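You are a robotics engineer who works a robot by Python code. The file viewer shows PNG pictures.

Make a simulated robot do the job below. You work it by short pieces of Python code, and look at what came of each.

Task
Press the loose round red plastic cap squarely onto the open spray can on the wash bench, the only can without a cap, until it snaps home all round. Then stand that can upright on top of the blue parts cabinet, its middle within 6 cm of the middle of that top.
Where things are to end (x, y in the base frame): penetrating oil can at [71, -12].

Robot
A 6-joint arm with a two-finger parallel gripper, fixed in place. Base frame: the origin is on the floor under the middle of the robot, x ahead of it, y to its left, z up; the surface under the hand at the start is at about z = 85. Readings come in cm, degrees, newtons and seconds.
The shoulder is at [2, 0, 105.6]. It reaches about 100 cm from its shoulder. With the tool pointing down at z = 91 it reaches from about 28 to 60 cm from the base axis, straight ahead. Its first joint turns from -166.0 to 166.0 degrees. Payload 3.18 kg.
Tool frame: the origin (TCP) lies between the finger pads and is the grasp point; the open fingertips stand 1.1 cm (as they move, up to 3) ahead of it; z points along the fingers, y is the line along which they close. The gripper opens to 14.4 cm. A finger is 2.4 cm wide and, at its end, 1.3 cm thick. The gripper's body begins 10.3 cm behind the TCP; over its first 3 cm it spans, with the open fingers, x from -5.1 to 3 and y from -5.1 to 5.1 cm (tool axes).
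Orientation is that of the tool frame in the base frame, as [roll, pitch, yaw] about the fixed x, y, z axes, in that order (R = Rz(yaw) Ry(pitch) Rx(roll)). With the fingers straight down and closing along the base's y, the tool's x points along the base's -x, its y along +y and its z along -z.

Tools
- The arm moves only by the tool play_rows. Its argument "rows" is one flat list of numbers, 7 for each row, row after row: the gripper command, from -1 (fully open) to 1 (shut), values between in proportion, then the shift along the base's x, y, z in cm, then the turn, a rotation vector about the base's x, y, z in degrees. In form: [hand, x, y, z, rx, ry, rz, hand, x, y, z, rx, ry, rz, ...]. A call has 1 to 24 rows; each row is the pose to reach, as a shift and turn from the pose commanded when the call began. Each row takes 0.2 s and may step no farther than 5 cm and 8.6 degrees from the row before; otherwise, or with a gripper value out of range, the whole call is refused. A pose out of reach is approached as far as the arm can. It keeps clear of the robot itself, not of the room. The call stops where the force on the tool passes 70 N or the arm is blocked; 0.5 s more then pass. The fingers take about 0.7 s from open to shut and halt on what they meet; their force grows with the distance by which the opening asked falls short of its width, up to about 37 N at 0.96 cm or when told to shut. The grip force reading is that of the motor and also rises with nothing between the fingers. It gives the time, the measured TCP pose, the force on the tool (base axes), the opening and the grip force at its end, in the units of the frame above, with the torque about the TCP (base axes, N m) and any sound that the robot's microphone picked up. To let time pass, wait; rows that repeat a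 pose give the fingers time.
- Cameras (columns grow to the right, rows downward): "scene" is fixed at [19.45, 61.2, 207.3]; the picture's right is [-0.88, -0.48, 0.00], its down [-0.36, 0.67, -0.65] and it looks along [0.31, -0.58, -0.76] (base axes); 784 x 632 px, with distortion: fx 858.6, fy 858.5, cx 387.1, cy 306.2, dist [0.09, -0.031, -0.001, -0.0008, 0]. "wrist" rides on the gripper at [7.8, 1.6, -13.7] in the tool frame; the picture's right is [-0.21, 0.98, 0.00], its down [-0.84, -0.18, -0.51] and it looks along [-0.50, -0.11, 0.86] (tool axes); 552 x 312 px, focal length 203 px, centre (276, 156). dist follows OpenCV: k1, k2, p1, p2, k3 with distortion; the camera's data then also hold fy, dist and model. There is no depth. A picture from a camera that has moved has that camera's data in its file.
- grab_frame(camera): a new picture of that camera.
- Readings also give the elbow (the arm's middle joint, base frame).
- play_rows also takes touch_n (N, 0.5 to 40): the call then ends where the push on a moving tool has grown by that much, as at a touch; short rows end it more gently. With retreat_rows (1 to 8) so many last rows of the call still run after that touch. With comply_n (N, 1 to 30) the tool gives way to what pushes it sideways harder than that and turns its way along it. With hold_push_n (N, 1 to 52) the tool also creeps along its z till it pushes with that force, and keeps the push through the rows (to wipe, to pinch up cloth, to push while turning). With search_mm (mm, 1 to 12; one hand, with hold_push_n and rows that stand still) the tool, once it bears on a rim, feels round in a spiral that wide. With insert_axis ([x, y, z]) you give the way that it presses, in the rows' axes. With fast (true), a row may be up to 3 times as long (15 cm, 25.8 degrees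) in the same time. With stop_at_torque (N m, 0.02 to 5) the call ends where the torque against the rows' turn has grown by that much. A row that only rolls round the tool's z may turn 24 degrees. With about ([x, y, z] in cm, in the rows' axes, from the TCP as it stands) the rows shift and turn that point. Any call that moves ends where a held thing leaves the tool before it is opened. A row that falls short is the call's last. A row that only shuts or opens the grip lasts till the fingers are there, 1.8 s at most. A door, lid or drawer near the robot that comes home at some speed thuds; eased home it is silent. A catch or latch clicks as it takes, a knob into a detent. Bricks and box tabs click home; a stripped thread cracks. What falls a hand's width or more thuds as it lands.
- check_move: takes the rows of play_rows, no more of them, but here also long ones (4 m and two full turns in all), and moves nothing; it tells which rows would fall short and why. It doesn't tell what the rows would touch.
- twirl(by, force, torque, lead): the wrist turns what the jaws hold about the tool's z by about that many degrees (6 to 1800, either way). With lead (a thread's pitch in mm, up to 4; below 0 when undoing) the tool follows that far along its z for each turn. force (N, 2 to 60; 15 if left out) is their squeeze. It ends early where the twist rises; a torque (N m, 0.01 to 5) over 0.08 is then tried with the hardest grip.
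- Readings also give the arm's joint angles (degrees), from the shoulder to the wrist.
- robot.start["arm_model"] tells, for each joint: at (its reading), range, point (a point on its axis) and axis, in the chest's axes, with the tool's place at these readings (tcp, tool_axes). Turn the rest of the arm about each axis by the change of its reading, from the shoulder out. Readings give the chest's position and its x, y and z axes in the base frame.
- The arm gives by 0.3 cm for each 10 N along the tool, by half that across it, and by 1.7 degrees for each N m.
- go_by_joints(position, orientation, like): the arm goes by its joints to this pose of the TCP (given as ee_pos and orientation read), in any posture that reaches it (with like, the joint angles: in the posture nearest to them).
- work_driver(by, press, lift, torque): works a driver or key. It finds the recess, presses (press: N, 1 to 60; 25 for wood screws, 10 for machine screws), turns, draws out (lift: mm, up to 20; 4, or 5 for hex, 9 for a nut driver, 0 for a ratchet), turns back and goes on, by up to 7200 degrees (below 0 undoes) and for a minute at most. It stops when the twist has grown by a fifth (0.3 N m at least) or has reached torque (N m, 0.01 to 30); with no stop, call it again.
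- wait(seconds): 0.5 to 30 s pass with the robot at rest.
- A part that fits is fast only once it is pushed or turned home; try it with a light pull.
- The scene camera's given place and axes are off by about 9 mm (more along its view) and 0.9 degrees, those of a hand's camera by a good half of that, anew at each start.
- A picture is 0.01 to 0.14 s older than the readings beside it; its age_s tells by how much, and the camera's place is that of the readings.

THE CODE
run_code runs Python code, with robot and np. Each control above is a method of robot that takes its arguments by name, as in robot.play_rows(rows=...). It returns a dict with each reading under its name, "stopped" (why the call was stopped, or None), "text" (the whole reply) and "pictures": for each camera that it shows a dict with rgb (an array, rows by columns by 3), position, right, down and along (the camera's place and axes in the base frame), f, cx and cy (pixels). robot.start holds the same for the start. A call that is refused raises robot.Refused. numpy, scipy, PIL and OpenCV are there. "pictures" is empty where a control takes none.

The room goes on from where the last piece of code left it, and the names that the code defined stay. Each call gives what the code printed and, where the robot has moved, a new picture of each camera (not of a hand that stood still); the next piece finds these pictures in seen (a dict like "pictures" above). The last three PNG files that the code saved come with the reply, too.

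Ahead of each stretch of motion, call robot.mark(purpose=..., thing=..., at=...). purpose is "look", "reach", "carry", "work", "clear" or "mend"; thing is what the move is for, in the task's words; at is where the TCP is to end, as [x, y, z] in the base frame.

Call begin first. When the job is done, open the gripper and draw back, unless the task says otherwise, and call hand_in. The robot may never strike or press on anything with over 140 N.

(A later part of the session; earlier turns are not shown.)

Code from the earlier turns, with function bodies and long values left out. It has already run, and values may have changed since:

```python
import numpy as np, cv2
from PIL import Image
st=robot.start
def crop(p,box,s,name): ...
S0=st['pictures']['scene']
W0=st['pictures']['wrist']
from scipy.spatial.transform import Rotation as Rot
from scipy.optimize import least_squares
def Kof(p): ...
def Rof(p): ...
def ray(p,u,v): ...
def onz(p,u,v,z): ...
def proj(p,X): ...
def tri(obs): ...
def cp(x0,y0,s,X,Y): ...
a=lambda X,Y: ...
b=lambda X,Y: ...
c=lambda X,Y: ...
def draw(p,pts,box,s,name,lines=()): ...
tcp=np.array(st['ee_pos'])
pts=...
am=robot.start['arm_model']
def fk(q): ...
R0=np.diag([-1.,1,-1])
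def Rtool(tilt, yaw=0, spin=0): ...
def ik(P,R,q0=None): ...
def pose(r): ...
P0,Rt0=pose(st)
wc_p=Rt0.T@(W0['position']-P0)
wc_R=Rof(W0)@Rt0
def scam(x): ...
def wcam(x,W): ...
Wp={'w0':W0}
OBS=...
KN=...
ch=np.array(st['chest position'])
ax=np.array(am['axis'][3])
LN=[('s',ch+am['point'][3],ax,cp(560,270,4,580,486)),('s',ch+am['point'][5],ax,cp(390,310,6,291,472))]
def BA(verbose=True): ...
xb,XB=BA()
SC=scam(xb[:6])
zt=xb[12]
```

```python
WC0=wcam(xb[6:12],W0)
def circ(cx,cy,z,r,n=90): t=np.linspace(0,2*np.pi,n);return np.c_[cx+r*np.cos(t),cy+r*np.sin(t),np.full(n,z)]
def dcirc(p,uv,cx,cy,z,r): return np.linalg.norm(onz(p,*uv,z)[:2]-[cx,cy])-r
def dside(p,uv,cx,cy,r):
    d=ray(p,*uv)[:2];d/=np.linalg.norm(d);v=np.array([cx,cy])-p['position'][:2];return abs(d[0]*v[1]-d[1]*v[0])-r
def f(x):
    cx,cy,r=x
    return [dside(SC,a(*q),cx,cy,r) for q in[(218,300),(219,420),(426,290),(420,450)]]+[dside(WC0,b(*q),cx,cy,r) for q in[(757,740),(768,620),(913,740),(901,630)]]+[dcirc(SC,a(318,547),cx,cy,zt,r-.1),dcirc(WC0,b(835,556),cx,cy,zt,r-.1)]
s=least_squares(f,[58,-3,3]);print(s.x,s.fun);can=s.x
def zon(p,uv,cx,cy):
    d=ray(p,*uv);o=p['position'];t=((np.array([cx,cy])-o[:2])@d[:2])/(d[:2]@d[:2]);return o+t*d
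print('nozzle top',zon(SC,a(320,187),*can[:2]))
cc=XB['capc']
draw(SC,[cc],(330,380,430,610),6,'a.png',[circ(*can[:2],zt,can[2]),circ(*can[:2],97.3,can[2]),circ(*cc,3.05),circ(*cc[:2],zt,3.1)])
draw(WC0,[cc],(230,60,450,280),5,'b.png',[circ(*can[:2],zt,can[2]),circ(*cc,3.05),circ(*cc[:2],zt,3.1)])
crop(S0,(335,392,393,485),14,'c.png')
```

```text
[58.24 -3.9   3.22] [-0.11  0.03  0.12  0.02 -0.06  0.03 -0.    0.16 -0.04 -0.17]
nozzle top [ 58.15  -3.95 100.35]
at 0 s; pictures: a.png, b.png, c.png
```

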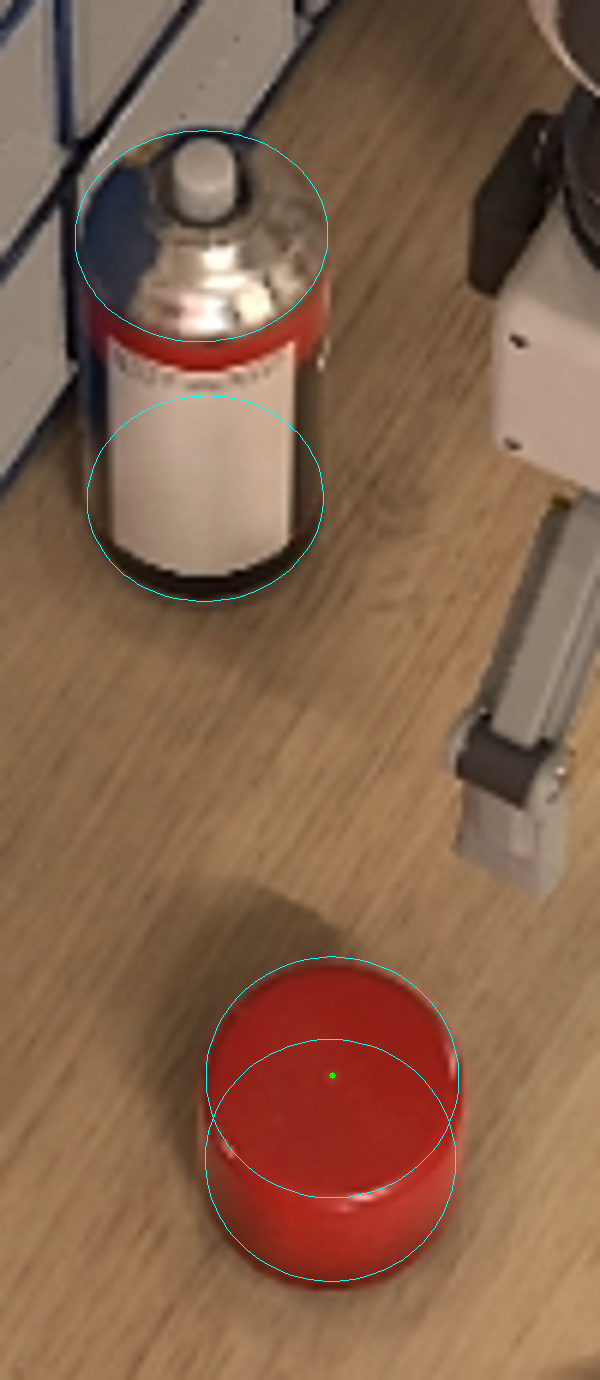

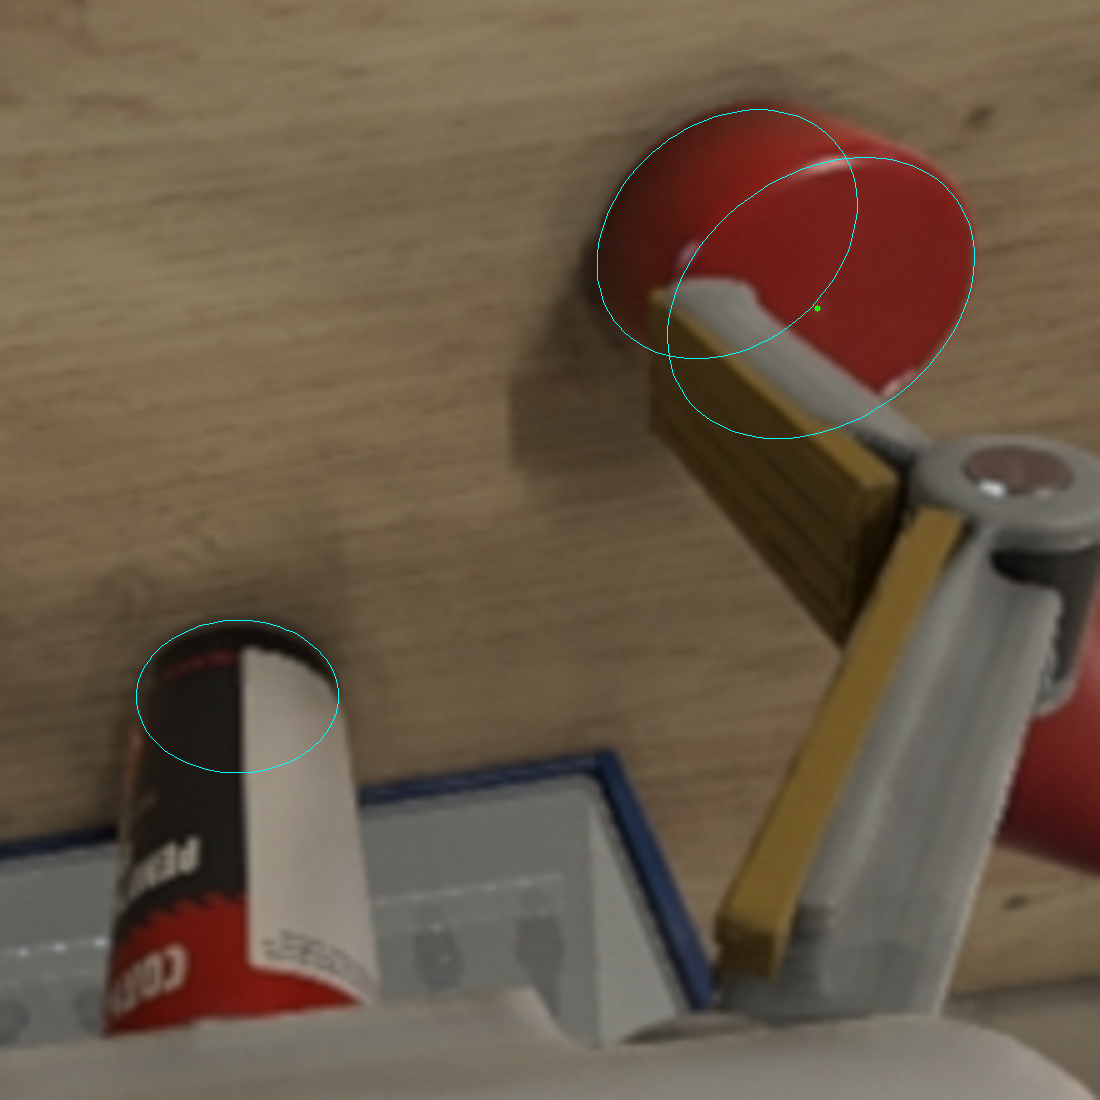

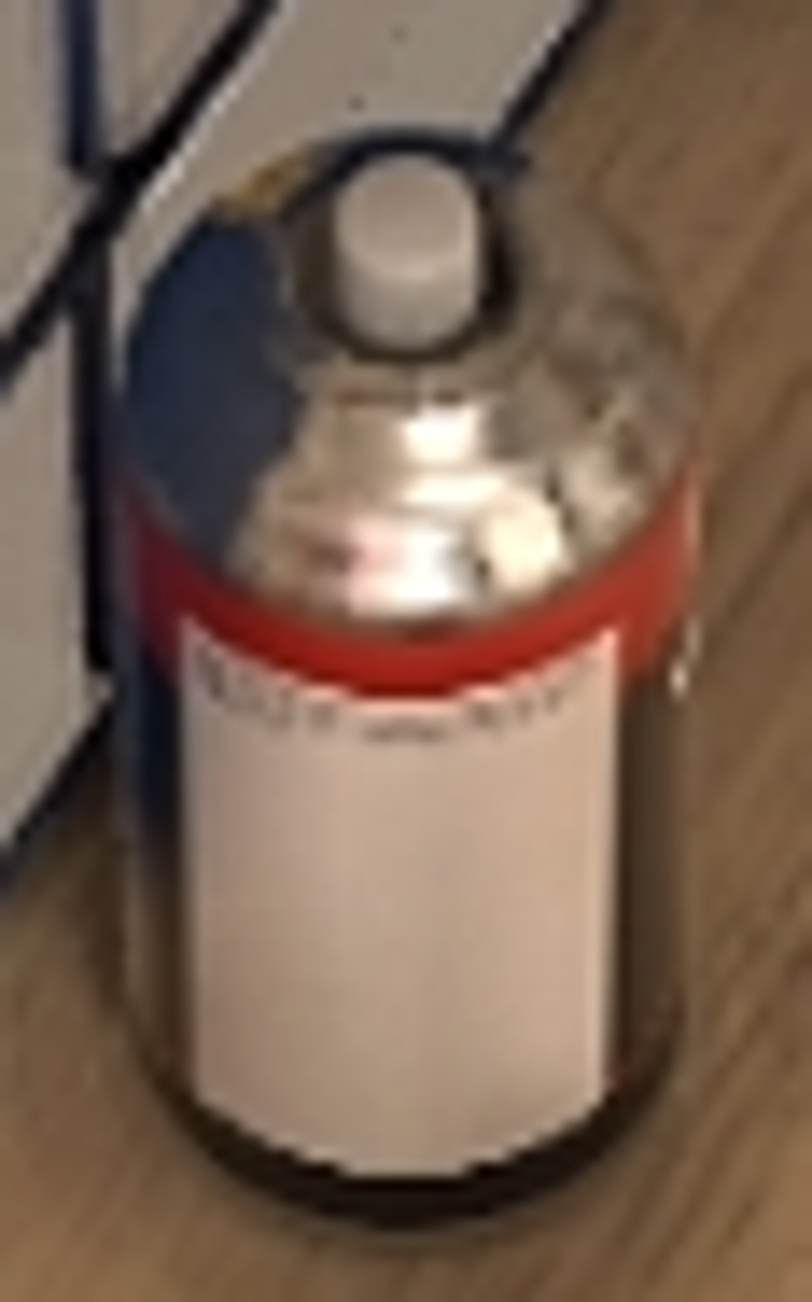

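```python
from scipy.spatial.transform import Slerp
from scipy.interpolate import CubicSpline
def gw(w): return float(np.clip(1-2*w/14.4,-1,1))
def head(P): return np.degrees(np.arctan2(P[1],P[0]-1.9))
CMD={'P':P0.copy(),'R':Rt0.copy(),'g':-1.}
def mkrows(poses):
    rows=[]
    for P,R,g in poses:
        rows+= [float(g),*map(float,P-CMD['P']),*map(float,np.degrees(Rot.from_matrix(R@CMD['R'].T).as_rotvec()))]
    return rows
LOG=[]
def play(poses,**k):
    r=robot.play_rows(rows=mkrows(poses),**k);LOG.append(r)
    if r['stopped'] is None: CMD.update(P=np.array(poses[-1][0],float),R=poses[-1][1],g=poses[-1][2])
    else: p,R=pose(r);CMD.update(P=p,R=R,g=poses[-1][2])
    print(r['text']);return r
def ease(n): t=np.arange(1,n+1)/n;return t*t*(3-2*t)*.7+.3*t
def line(P,R,g,n,fr=None,e=True):
    Pa,Ra,ga=fr or (CMD['P'],CMD['R'],CMD['g'])
    sl=Slerp([0,1],Rot.from_matrix([Ra,R]))
    return [(Pa+(np.array(P)-Pa)*s,sl(min(s,1)).as_matrix(),ga+(g-ga)*s) for s in (ease(n) if e else np.arange(1,n+1)/n)]
TILT=24
hc=head(cc);Rc=Rtool(TILT,hc)
G=np.array([cc[0],cc[1],87.7])-0.9*Rc[:,2]
pre=G-7*Rc[:,2];print(G,pre)
ps=line(pre,Rc,gw(10),7)
print(robot.check_move(rows=mkrows(ps))['text'])
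robot.mark(purpose='reach',thing='red plastic cap',at=G.round(1).tolist())
r1=play(ps)
```

```text
[45.82 10.78 88.52] [43.05 10.1  94.92]
every row is in reach
t: 2.0
ee_pos: [43.02, 10.12, 94.83]
orientation: [179.7, 24.1, -166.1]
ft_force: [-0.7, -0.4, -0.4]
ft_torque: [-0.03, -0.02, 0.04]
grip_width: 9.98
grasp_force: 0.0
joint angles: [-13.7, 7.1, 0.0, 137.2, 1.5, 11.6, -1.5]
elbow: [10.56, 2.41, 144.31]
joints allow a turn about the tool's z of: [170.0, -170.0]
chest position: [-0.1, 0.01, 105.59]
chest axes: [[1.0, 0.0, 0.0], [0.0, 1.0, 0.0], [0.0, 0.0, 1.0]]
at 2 s; pictures: scene, wrist
```

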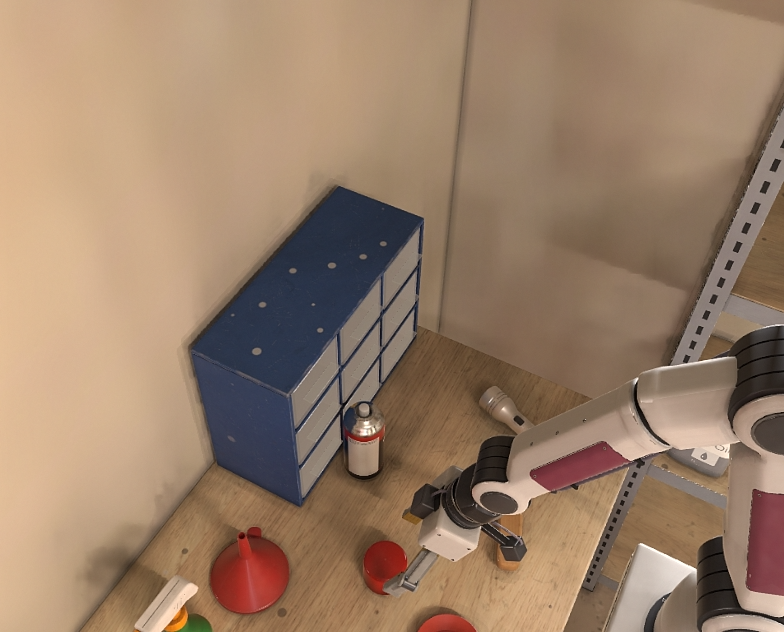

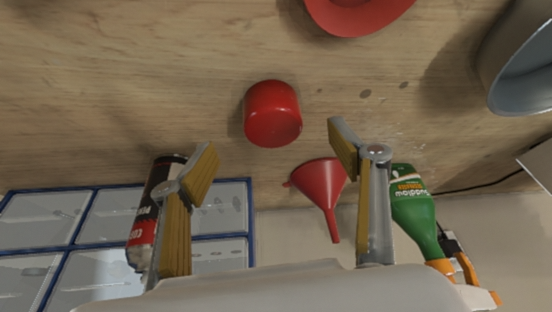

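```python
W1=seen['wrist'];S1=seen['scene'];P1,Rt1=pose(r1)
WC1=wcam(xb[6:12],W1)
draw(WC1,list(XB.values()),(180,40,420,260),6,'a.png',[circ(*cc,3.05),circ(*cc[:2],zt,3.25)])
draw(WC1,[[*can[:2],100.35]],(90,130,270,300),7,'b.png',[circ(*can[:2],zt,3.25),circ(*can[:2],97.2,3.25)])
crop(S1,(360,420,540,620),6,'c.png')
```

```text
at 2 s; pictures: a.png, b.png, c.png
```

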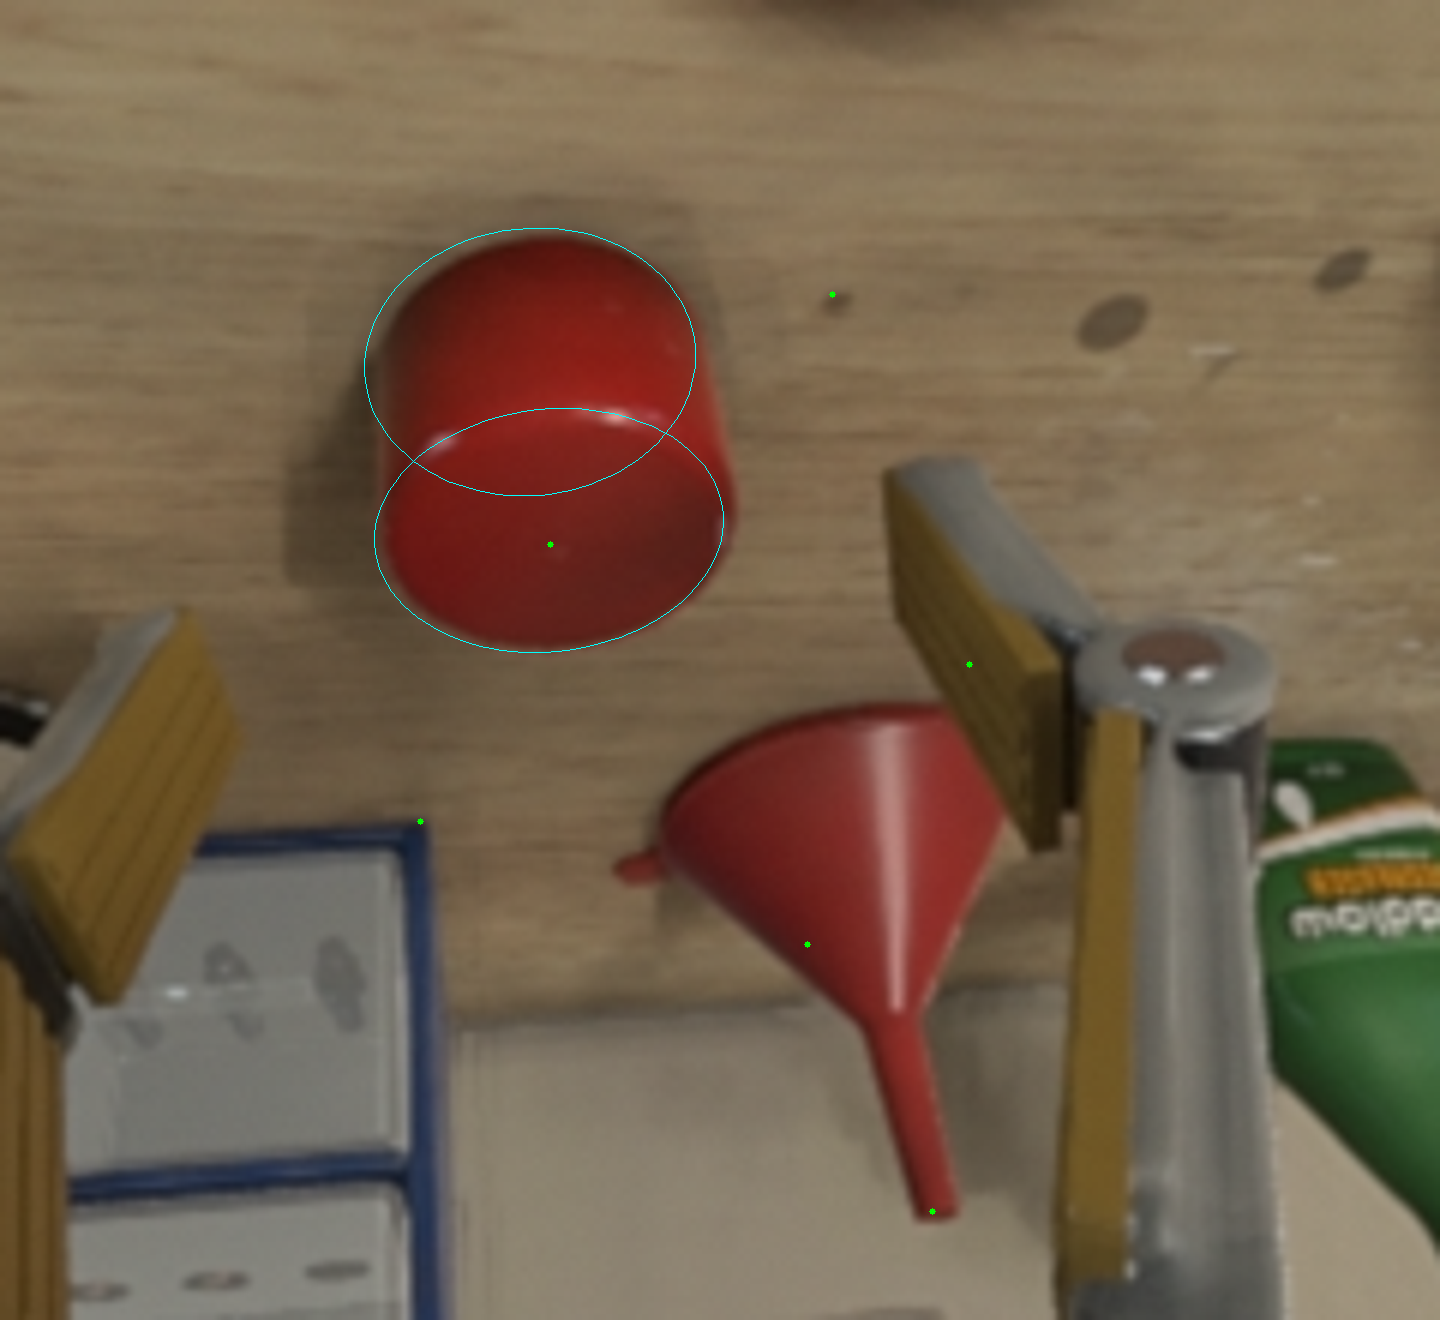

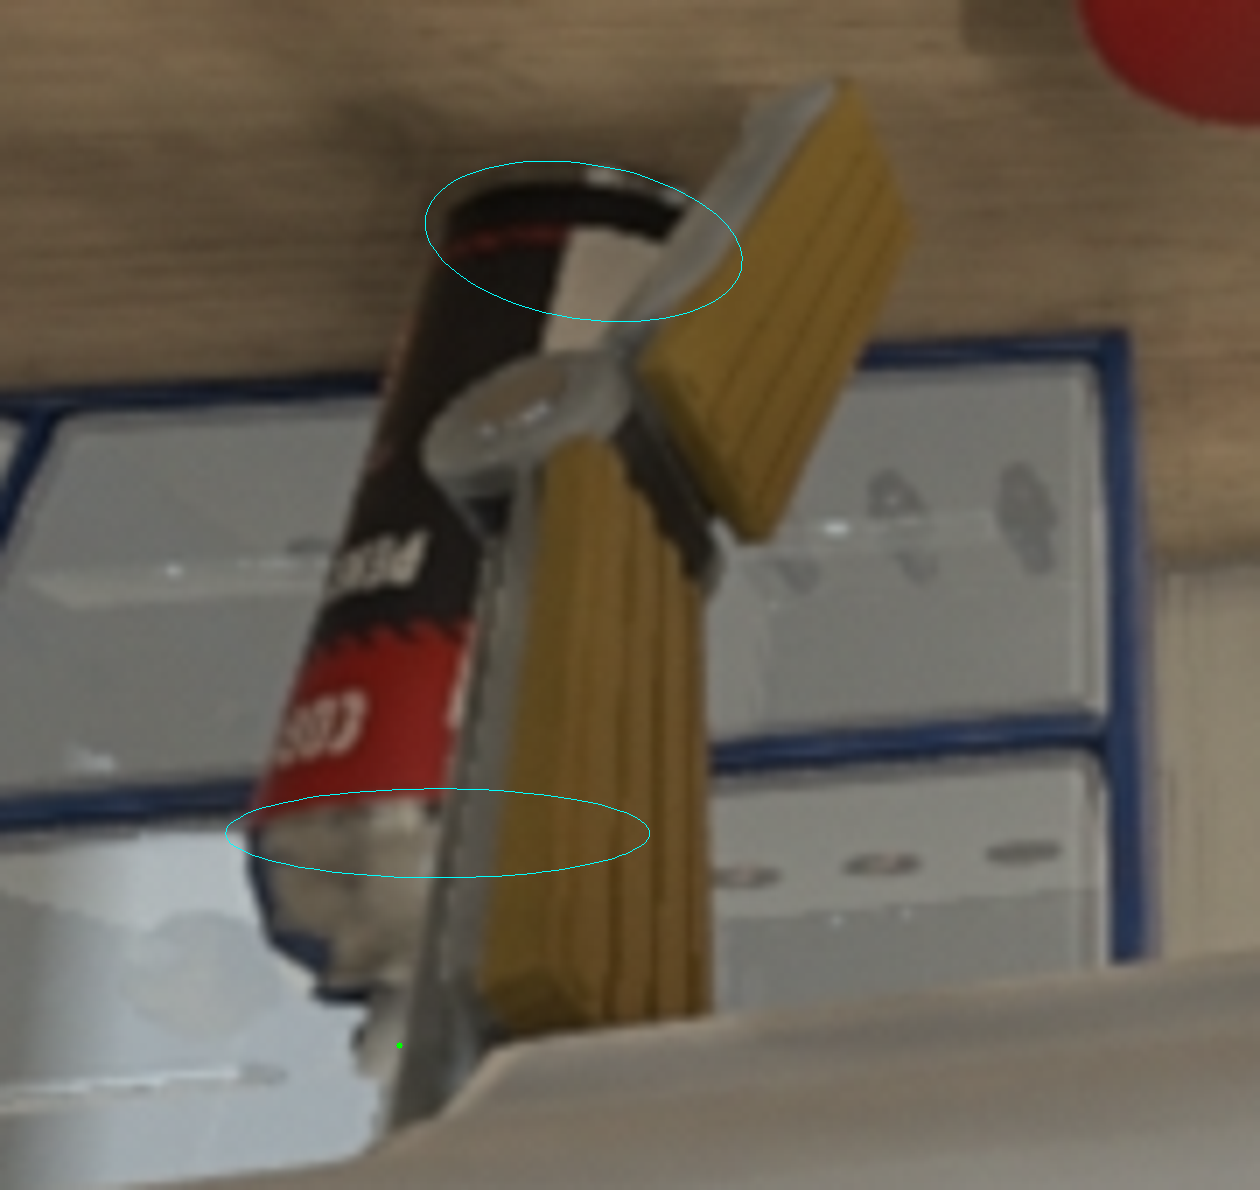

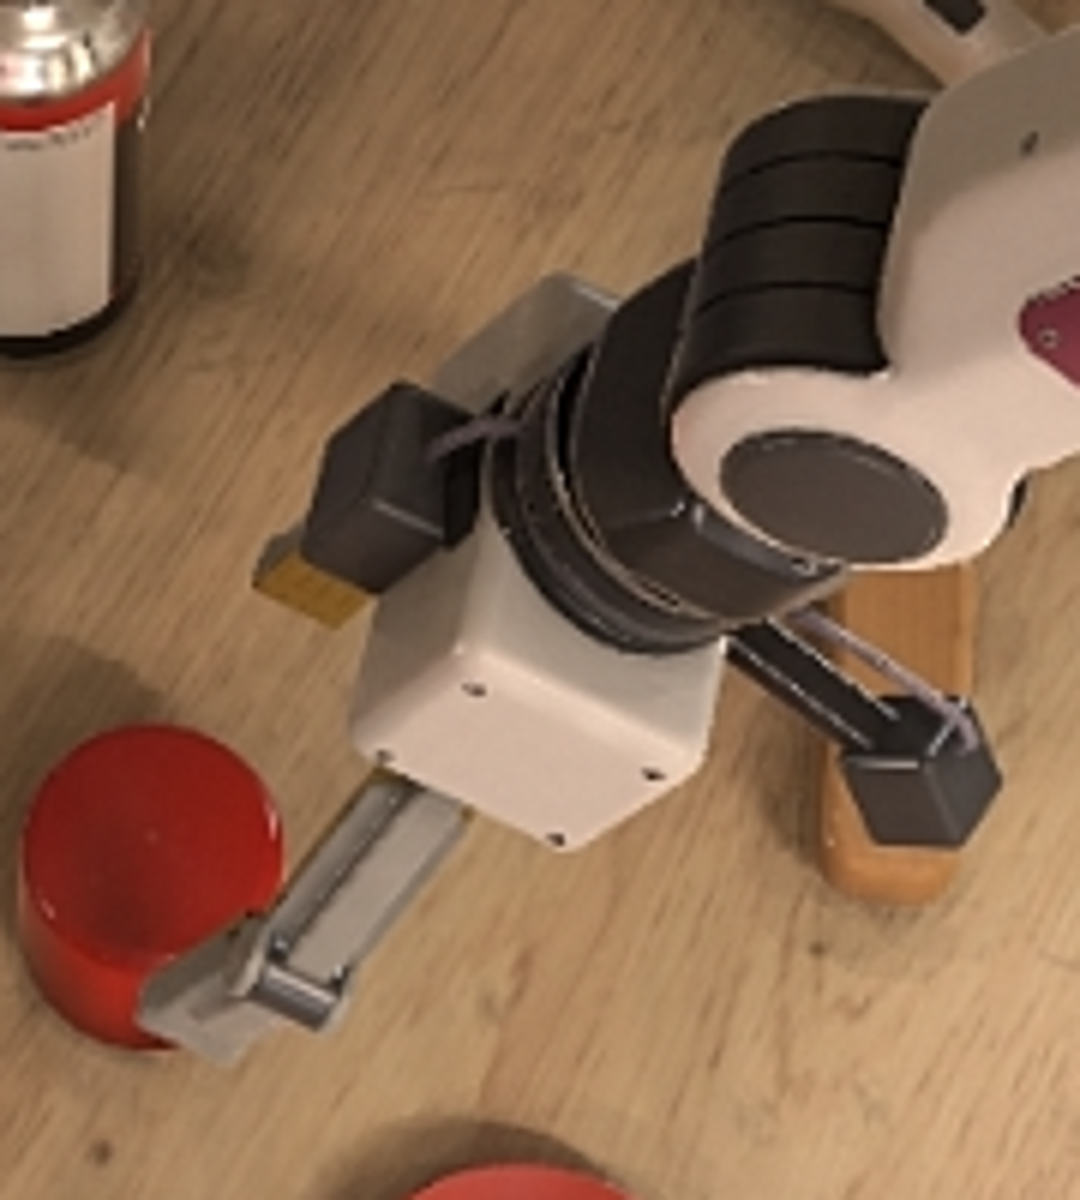

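```python
Wp['w1']=W1
e=lambda X,Y:cp(180,40,6,X,Y)
OBS['capc'][1]['w1']=e(558,551);OBS['sp1'][1]['w1']=e(835,302);OBS['ftip'][1]['w1']=e(936,1217);OBS['cabc'][1]['w1']=e(425,820)
OBS['sp4']=(1,{'w0':cp(330,0,6,892,464),'w1':e(1112,323)})
OBS['sp5']=(1,{'w0':cp(330,0,6,1160,347),'w1':e(1341,271)})
SCR=[(P0,Rt0,[cp(390,310,6,*q) for q in[(158,761),(331,840),(152,864),(316,942)]]),(P1,Rt1,[cp(360,420,6,*q) for q in[(473,689),(653,773),(384,756),(555,839)]])]
TIPS=[('w1',P1,Rt1,r1['grip_width'],[e(190,606),e(246,742),e(884,473),e(893,612)])]
def BA(verbose=True):
    names=list(OBS)
    X0=[tri([((S0 if k=='s' else Wp[k]),*uv) for k,uv in OBS[n][1].items()])[0] for n in names]
    nl=len(LN);nt=len(TIPS);o=13+nl
    x0=np.r_[np.zeros(12),85,np.ones(nl)*5,2.3,5,-14,-11,np.ones(nt)*2.3,np.ravel(X0)]
    def f(x,det=False):
        C={'s':scam(x[:6])};C.update({k:wcam(x[6:12],W) for k,W in Wp.items()})
        r=[x[:3]/np.array([.5,.5,.8]),x[3:6]/.6,x[6:9]/.33,x[9:12]/.35,[(x[12]-85)/1.]]
        D={}
        for i,(k,p0,d,uv) in enumerate(LN): r.append((proj(C[k],p0+d*x[13+i])[0]-uv)/1.5);D['ln%d'%i]=r[-1]
        sx,sy,z1,z2=x[o:o+4];T=np.array([[-sx,sy,z1],[sx,sy,z1],[-sx,sy,z2],[sx,sy,z2]]);r.append([(sy-5.1)/.3])
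        for i,(P,R,uv) in enumerate(SCR): r.append((proj(C['s'],P+T@R.T)-uv).ravel()/.5);D['scr%d'%i]=r[-1]*.5
        for i,(k,P,R,w,uv) in enumerate(TIPS):
            z=x[o+4+i];T=np.array([[1.15,-w/2,z],[-1.15,-w/2,z],[1.15,w/2,z],[-1.15,w/2,z]]);r.append((proj(C[k],P+T@R.T)-uv).ravel());D['tip%d'%i]=r[-1]
        X=x[o+4+nt:].reshape(-1,3)
        for n,P in zip(names,X):
            for k,uv in OBS[n][1].items(): r.append((proj(C[k],P)[0]-uv)/.5);D[n+'_'+k]=r[-1]*.5
            if OBS[n][0]: r.append([(P[2]-x[12])/.05])
        for i,(k,P,uv,s) in enumerate(KN): r.append((proj(C[k],P)[0]-uv)/s);D['kn%d'%i]=r[-1]*s
        return D if det else np.concatenate(r)
    s=least_squares(f,x0,loss='soft_l1',f_scale=2);x=s.x
    cov=np.linalg.inv(s.jac.T@s.jac);sd=np.sqrt(np.diag(cov))
    X=dict(zip(names,x[o+4+nt:].reshape(-1,3)))
    if verbose:
        print('scene',x[:6],'wrist',x[6:12],'table',x[12],sd[12],x[13:o+4+nt],'cost',s.cost)
        for n,sdd in zip(names,sd[o+4+nt:].reshape(-1,3)):print(n,X[n],sdd)
        print({k:v.round(1).tolist() for k,v in f(x,True).items()})
    return x,X
xb,XB=BA();SC=scam(xb[:6]);zt=xb[12];cc=XB['capc'];WC0=wcam(xb[6:12],W0);WC1=wcam(xb[6:12],W1)
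g=lambda X,Y:cp(90,130,7,X,Y)
def f(x):
    cx,cy,r=x
    return [dside(SC,a(*q),cx,cy,r) for q in[(218,300),(219,420),(426,290),(420,450)]]+[dside(WC0,b(*q),cx,cy,r) for q in[(757,740),(768,620),(913,740),(901,630)]]+[dside(WC1,g(*q),cx,cy,r) for q in[(255,800),(337,560),(410,320)]]+[dcirc(SC,a(318,547),cx,cy,zt,r-.15),dcirc(WC0,b(835,556),cx,cy,zt,r-.15)]
s=least_squares(f,[58,-3,3]);print(s.x,s.fun);can=s.x
print('nozzle top',zon(SC,a(320,187),*can[:2]))
draw(WC1,list(XB.values()),(220,60,330,160),10,'a.png',[circ(*cc,2.95),circ(*cc[:2],zt,3.2)])
```

```text
scene [-0.66 -0.54  0.54 -0.9  -0.43  0.63] wrist [ 0.3  -0.05 -0.03  0.06 -0.6  -0.29] table 84.89653209610346 0.10876236387677551 [  4.96   3.97   2.09   4.98 -15.72 -11.51   2.35] cost 14.481592066390162
capc [46.21 10.95 89.36] [0.08 0.05 0.11]
sp1 [44.38 16.62 84.89] [0.08 0.07 0.11]
sp2 [56.33 23.23 84.9 ] [0.11 0.09 0.11]
sp3 [74.26 22.41 84.9 ] [0.15 0.12 0.12]
ftip [63.4  20.83 97.34] [0.11 0.09 0.1 ]
cabc [63.09  7.9  84.89] [0.12 0.09 0.12]
btn [ 38.58 -21.39  88.56] [0.14 0.64 0.66]
sp4 [44.97 22.44 84.9 ] [0.1  0.1  0.12]
sp5 [43.83 26.68 84.91] [0.11 0.12 0.12]
{'ln0': [-0.2, -0.1], 'ln1': [0.0, 0.0], 'scr0': [0.0, -0.2, -0.3, -0.0, -0.2, -0.1, 0.2, 0.1], 'scr1': [0.1, -0.1, -0.3, 0.1, -0.1, 0.1, 0.1, -0.1], 'tip0': [-0.3, 0.5, -0.4, -0.3, -0.7, -0.9, 0.1, 0.5], 'capc_s': [-0.1, -0.0], 'capc_w0': [0.3, 0.2], 'capc_w1': [-0.3, -0.3], 'sp1_s': [0.2, -0.2], 'sp1_w0': [0.2, 0.3], 'sp1_w1': [0.0, -0.2], 'sp2_s': [-0.0, -0.0], 'sp2_w0': [-0.0, -0.1], 'sp3_s': [0.0, 0.1], 'sp3_w0': [-0.1, 0.1], 'ftip_s': [0.0, 0.1], 'ftip_w0': [0.1, 0.2], 'ftip_w1': [-0.3, -0.3], 'cabc_s': [-0.1, -0.0], 'cabc_w0': [0.3, -0.7], 'cabc_w1': [-0.5, 0.7], 'btn_s': [0.3, 0.2], 'btn_w0': [0.0, 0.2], 'sp4_w0': [0.0, 0.1], 'sp4_w1':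 [0.0, -0.2], 'sp5_w0': [-0.0, 0.2], 'sp5_w1': [0.1, -0.3], 'kn0': [1.7, -0.1], 'kn1': [0.7, 0.0], 'kn2': [-0.8, 0.1], 'kn3': [-0.1, -0.5], 'kn4': [0.7, -0.2], 'kn5': [0.9, -0.4]}
[58.2  -3.81  3.2 ] [-0.07  0.06  0.14  0.05  0.09  0.15 -0.1   0.1  -0.06 -0.17 -0.15  0.02
 -0.07]
nozzle top [ 58.13  -3.86 100.57]
at 2 s; pictures: a.png
```

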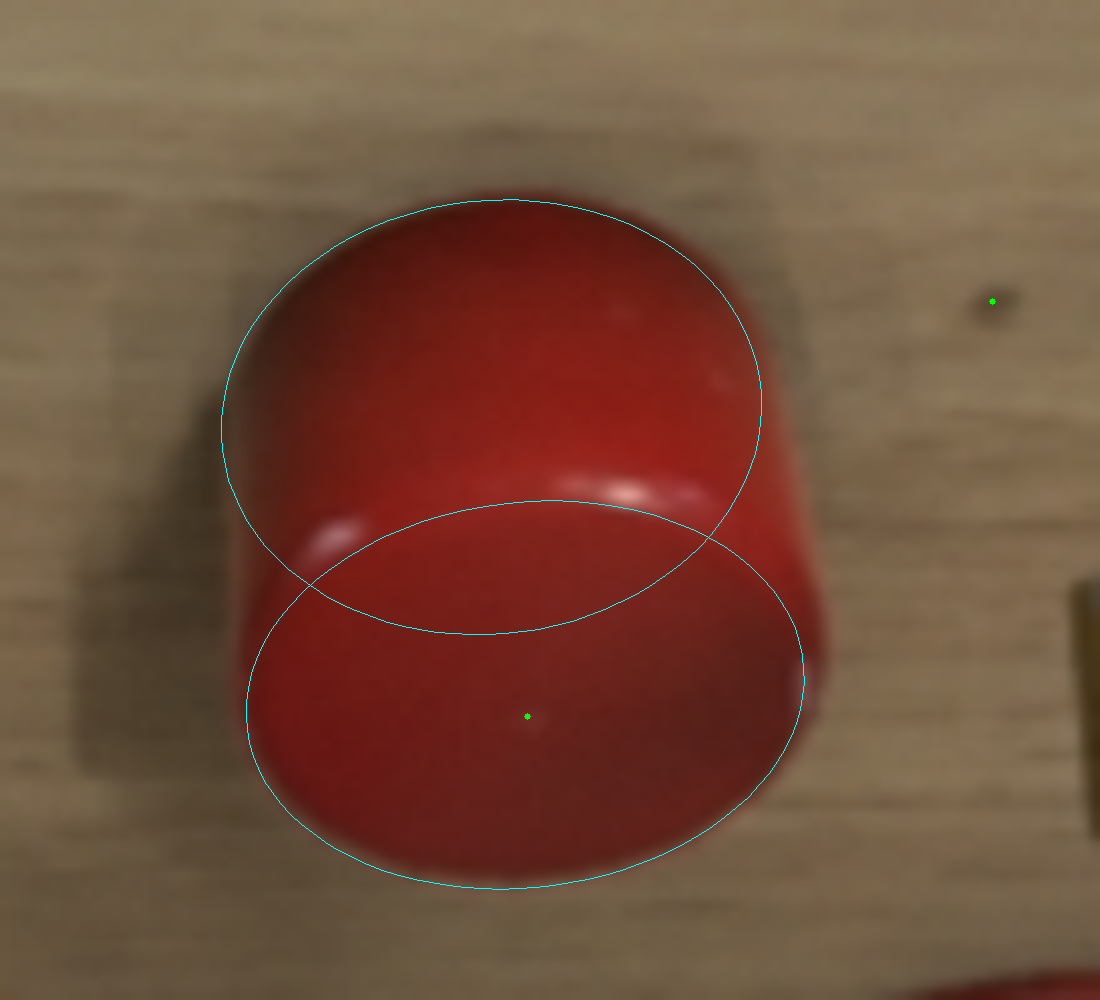

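```python
G=np.array([cc[0],cc[1]+.03,87.8])-1.0*Rc[:,2];print(G)
ps=line(G,Rc,gw(8.6),6)
ps+=[(G,Rc,gw(7)),(G,Rc,gw(5.2)),(G,Rc,gw(5.2)),(G,Rc,gw(5.2))]
r2=play(ps)
```

```text
[45.81 10.89 88.71]
t: 5.1
ee_pos: [45.8, 10.88, 88.74]
orientation: [179.9, 23.9, -166.2]
ft_force: [-0.9, -0.6, -0.7]
mean force: [0.14, -0.05, -0.02]
ft_torque: [0.02, 0.02, 0.0]
grip_width: 6.49
grasp_force: 36.8
joint angles: [-14.0, 18.7, 0.0, 135.4, 1.3, 1.9, -1.1]
elbow: [17.51, 3.59, 141.78]
joints allow a turn about the tool's z of: [200.0, -210.0]
chest position: [-0.1, 0.01, 105.59]
chest axes: [[1.0, 0.0, 0.0], [0.0, 1.0, 0.0], [0.0, 0.0, 1.0]]
at 5 s; pictures: scene, wrist
```

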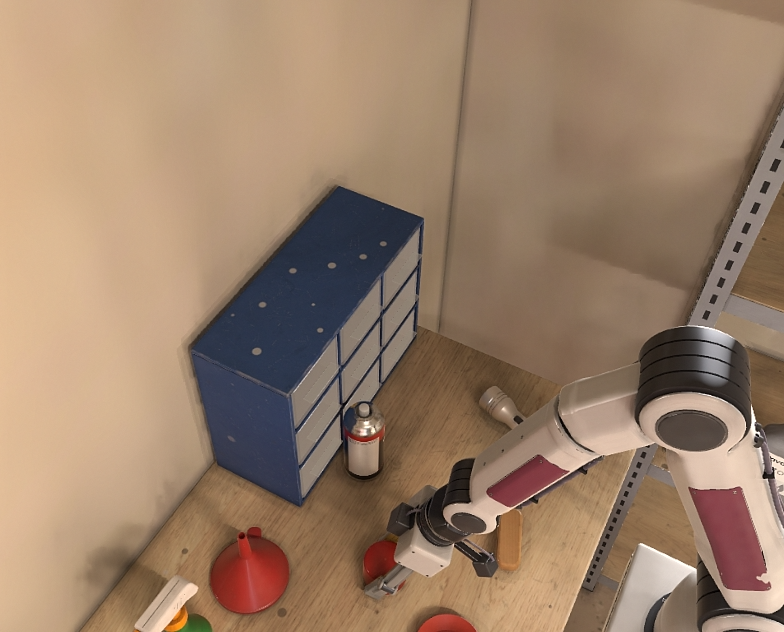

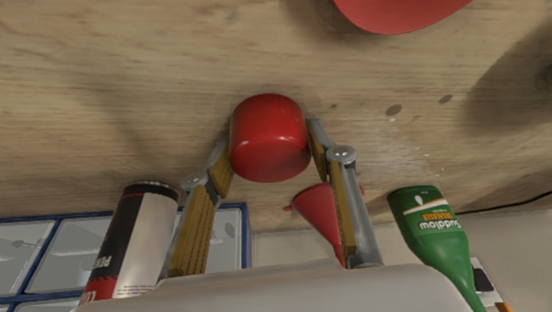

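```python
W2=seen['wrist'];S2=seen['scene'];P2,Rt2=pose(r2)
WC2=wcam(xb[6:12],W2)
draw(WC2,list(XB.values()),(200,75,350,205),9,'a.png',[circ(*cc,2.95),circ(*cc[:2],zt,3.25)])
draw(WC2,list(XB.values()),(60,160,260,312),7,'b.png',[circ(*can[:2],zt,3.25)])
crop(S2,(350,450,510,610),6,'c.png')
```

```text
at 5 s; pictures: a.png, b.png, c.png
```

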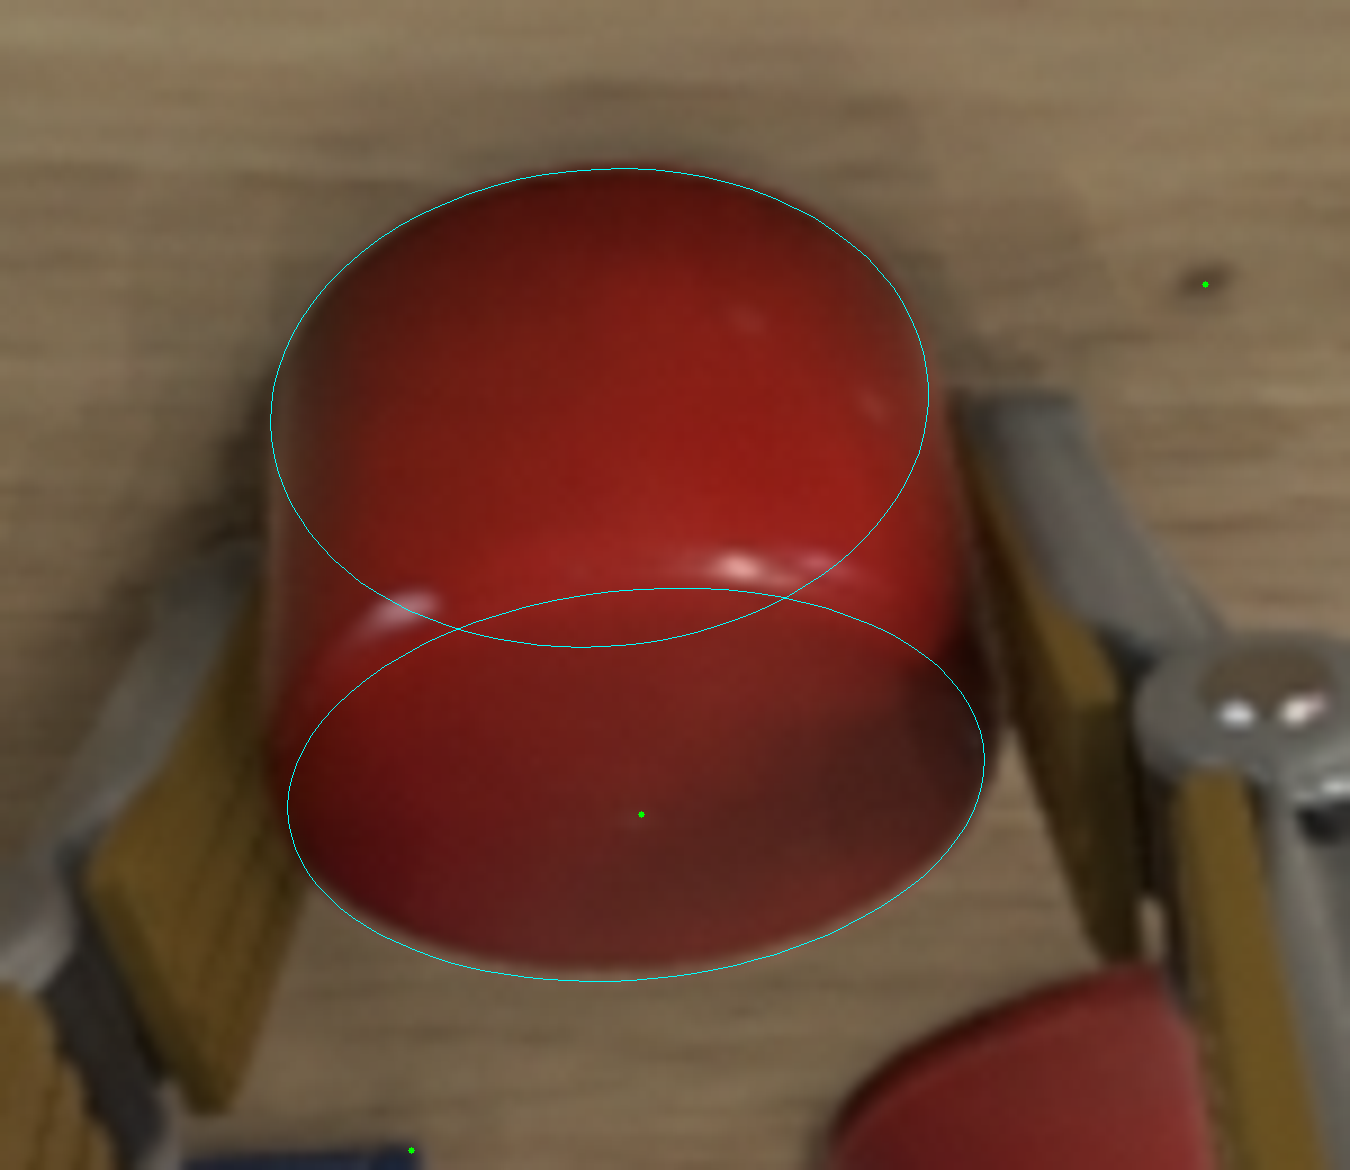

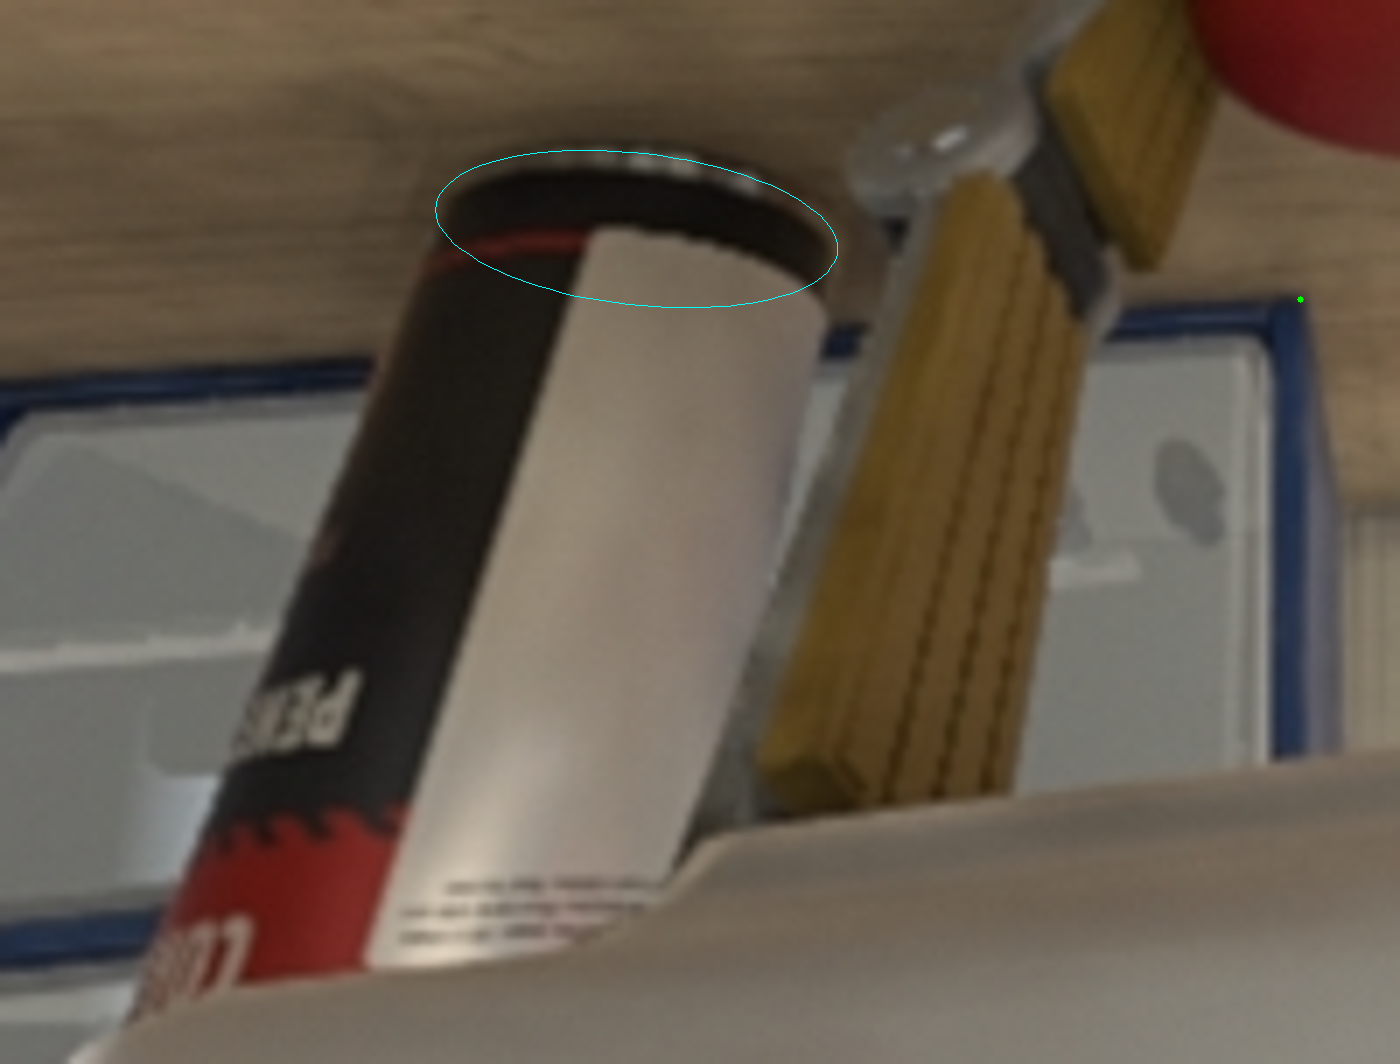

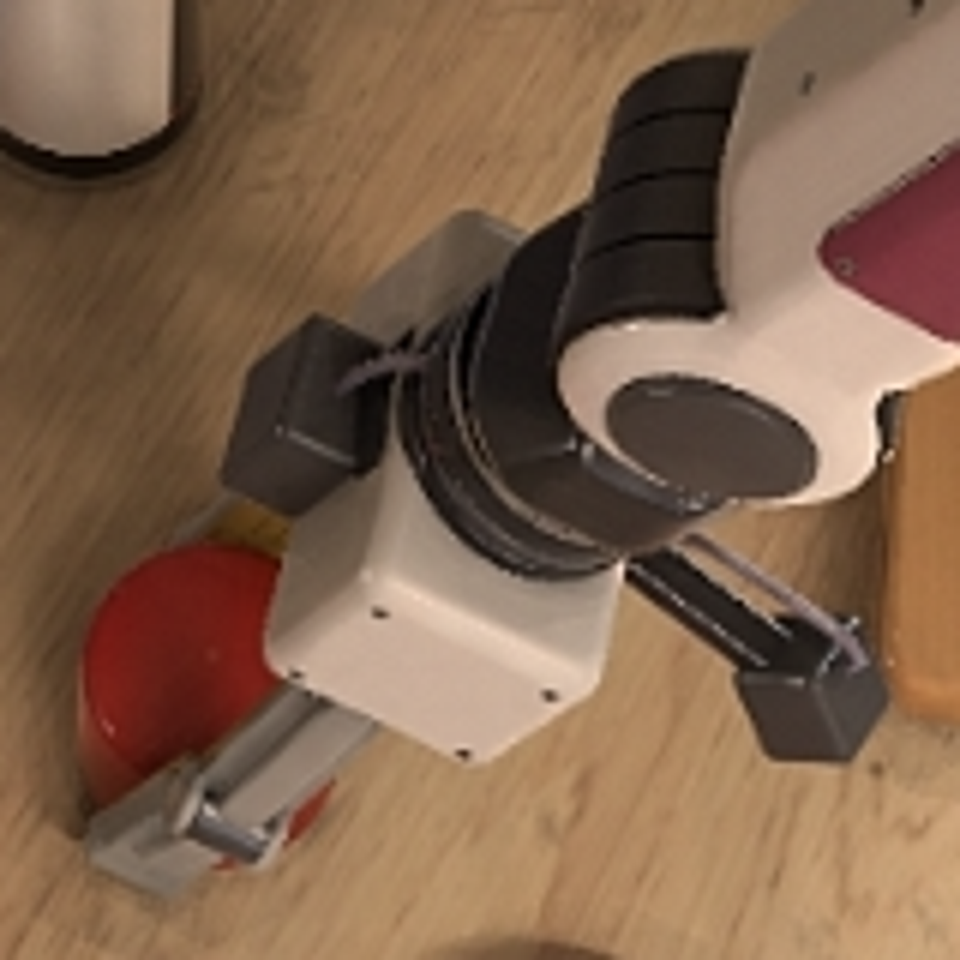

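```python
capT=Rt2.T@(np.array([cc[0],cc[1],zt])-P2)   # cap's bottom centre in the tool frame
axT=Rt2.T@np.array([0,0,1.]);print(capT,axT)
hk=head(can);Rk=Rtool(TILT,hk)
def tcp_for(cb,R=Rk): return np.array(cb)-R@capT
H=tcp_for([can[0],can[1],101.6]);print(H,hk)
def bez(pts,s):
    pts=[np.array(p,float) for p in pts]
    while len(pts)>1: pts=[(1-s)*p+s*q for p,q in zip(pts,pts[1:])]
    return pts[0]
gC=gw(5.2);ps=[]
for s in ease(13):
    P=bez([G,G+[0,0,14],[52,4,H[2]+3.5],H],s);ps.append((P,Rtool(TILT,hc+(hk-hc)*(head(P)-head(G))/(head(H)-head(G))),gC))
    cb=P+ps[-1][1]@capT;print(cb,round(np.linalg.norm(cb[:2]-can[:2]),1))
print(robot.check_move(rows=mkrows(ps))['text'])
robot.mark(purpose='carry',thing='red plastic cap',at=H.round(1).tolist())
r3=play(ps)
```

```text
[ 1.18 -0.03  3.68] [-0.41  0.   -0.91]
[ 57.79  -3.75 105.44] -3.874193555020663
[46.25 10.93 86.31] 19.0
[46.38 10.79 88.49] 18.8
[46.7  10.42 91.12] 18.3
[47.29  9.74 93.89] 17.4
[48.19  8.7  96.54] 16.0
[49.37  7.31 98.83] 14.2
[ 50.78   5.62 100.62] 12.0
[ 52.32   3.74 101.82] 9.6
[ 53.89   1.79 102.43] 7.1
[ 55.36  -0.07 102.55] 4.7
[ 56.62  -1.71 102.31] 2.6
[ 57.6   -3.   101.93] 1.0
[ 58.2   -3.81 101.6 ] 0.0
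every row is in reach
t: 8.2
ee_pos: [57.86, -3.83, 105.45]
orientation: [-179.8, 24.0, 176.2]
ft_force: [-0.4, -0.3, -1.0]
ft_torque: [0.03, 0.01, 0.0]
grip_width: 6.49
grasp_force: 37.1
joint angles: [3.8, 15.0, 0.0, 104.1, -0.3, 36.9, 0.2]
elbow: [15.79, -0.99, 142.47]
joints allow a turn about the tool's z of: [170.0, -170.0]
chest position: [-0.1, 0.01, 105.59]
chest axes: [[1.0, 0.0, 0.0], [0.0, 1.0, 0.0], [0.0, 0.0, 1.0]]
at 8 s; pictures: scene, wrist
```

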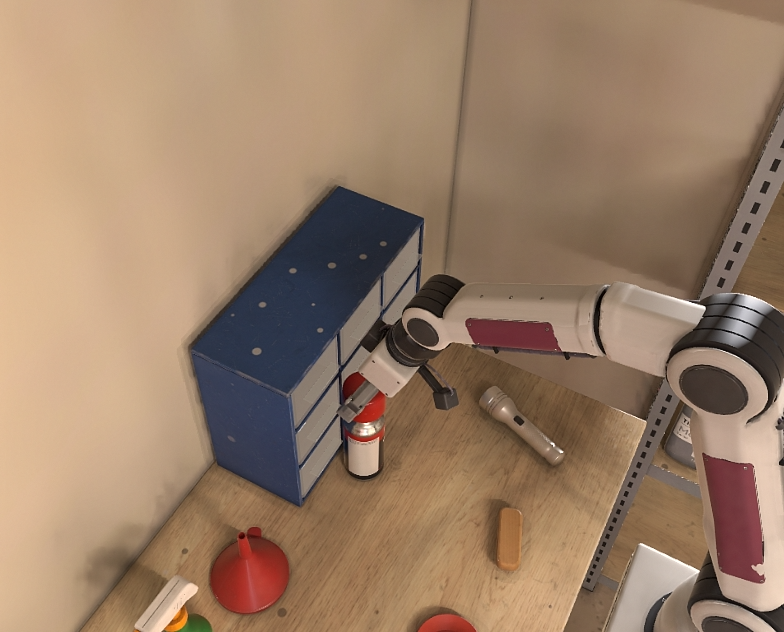

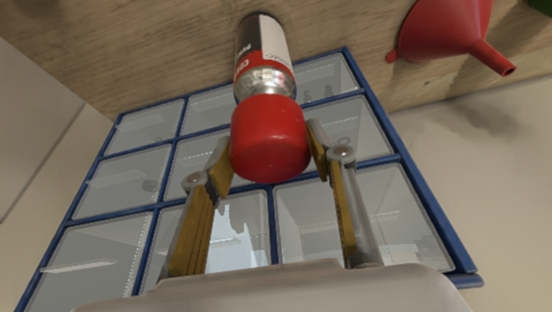

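```python
W3=seen['wrist'];S3=seen['scene'];P3,Rt3=pose(r3)
WC3=wcam(xb[6:12],W3);cb=P3+Rt3@capT;print(cb,Rt3@axT)
draw(WC3,[],(205,0,335,190),7,'a.png',[circ(*cb,3.27),circ(*can[:2],zt,3.2),circ(*can[:2],97.35,3.22)])
crop(W3,(215,0,325,130),11,'b.png')
draw(SC|{'rgb':S3['rgb']},[],(325,335,425,490),8,'c.png',[circ(*cb,3.27),circ(*can[:2],zt,3.2),circ(*can[:2],97.35,3.22)])
```

```text
[ 58.28  -3.9  101.61] [-0.  0.  1.]
at 8 s; pictures: a.png, b.png, c.png
```

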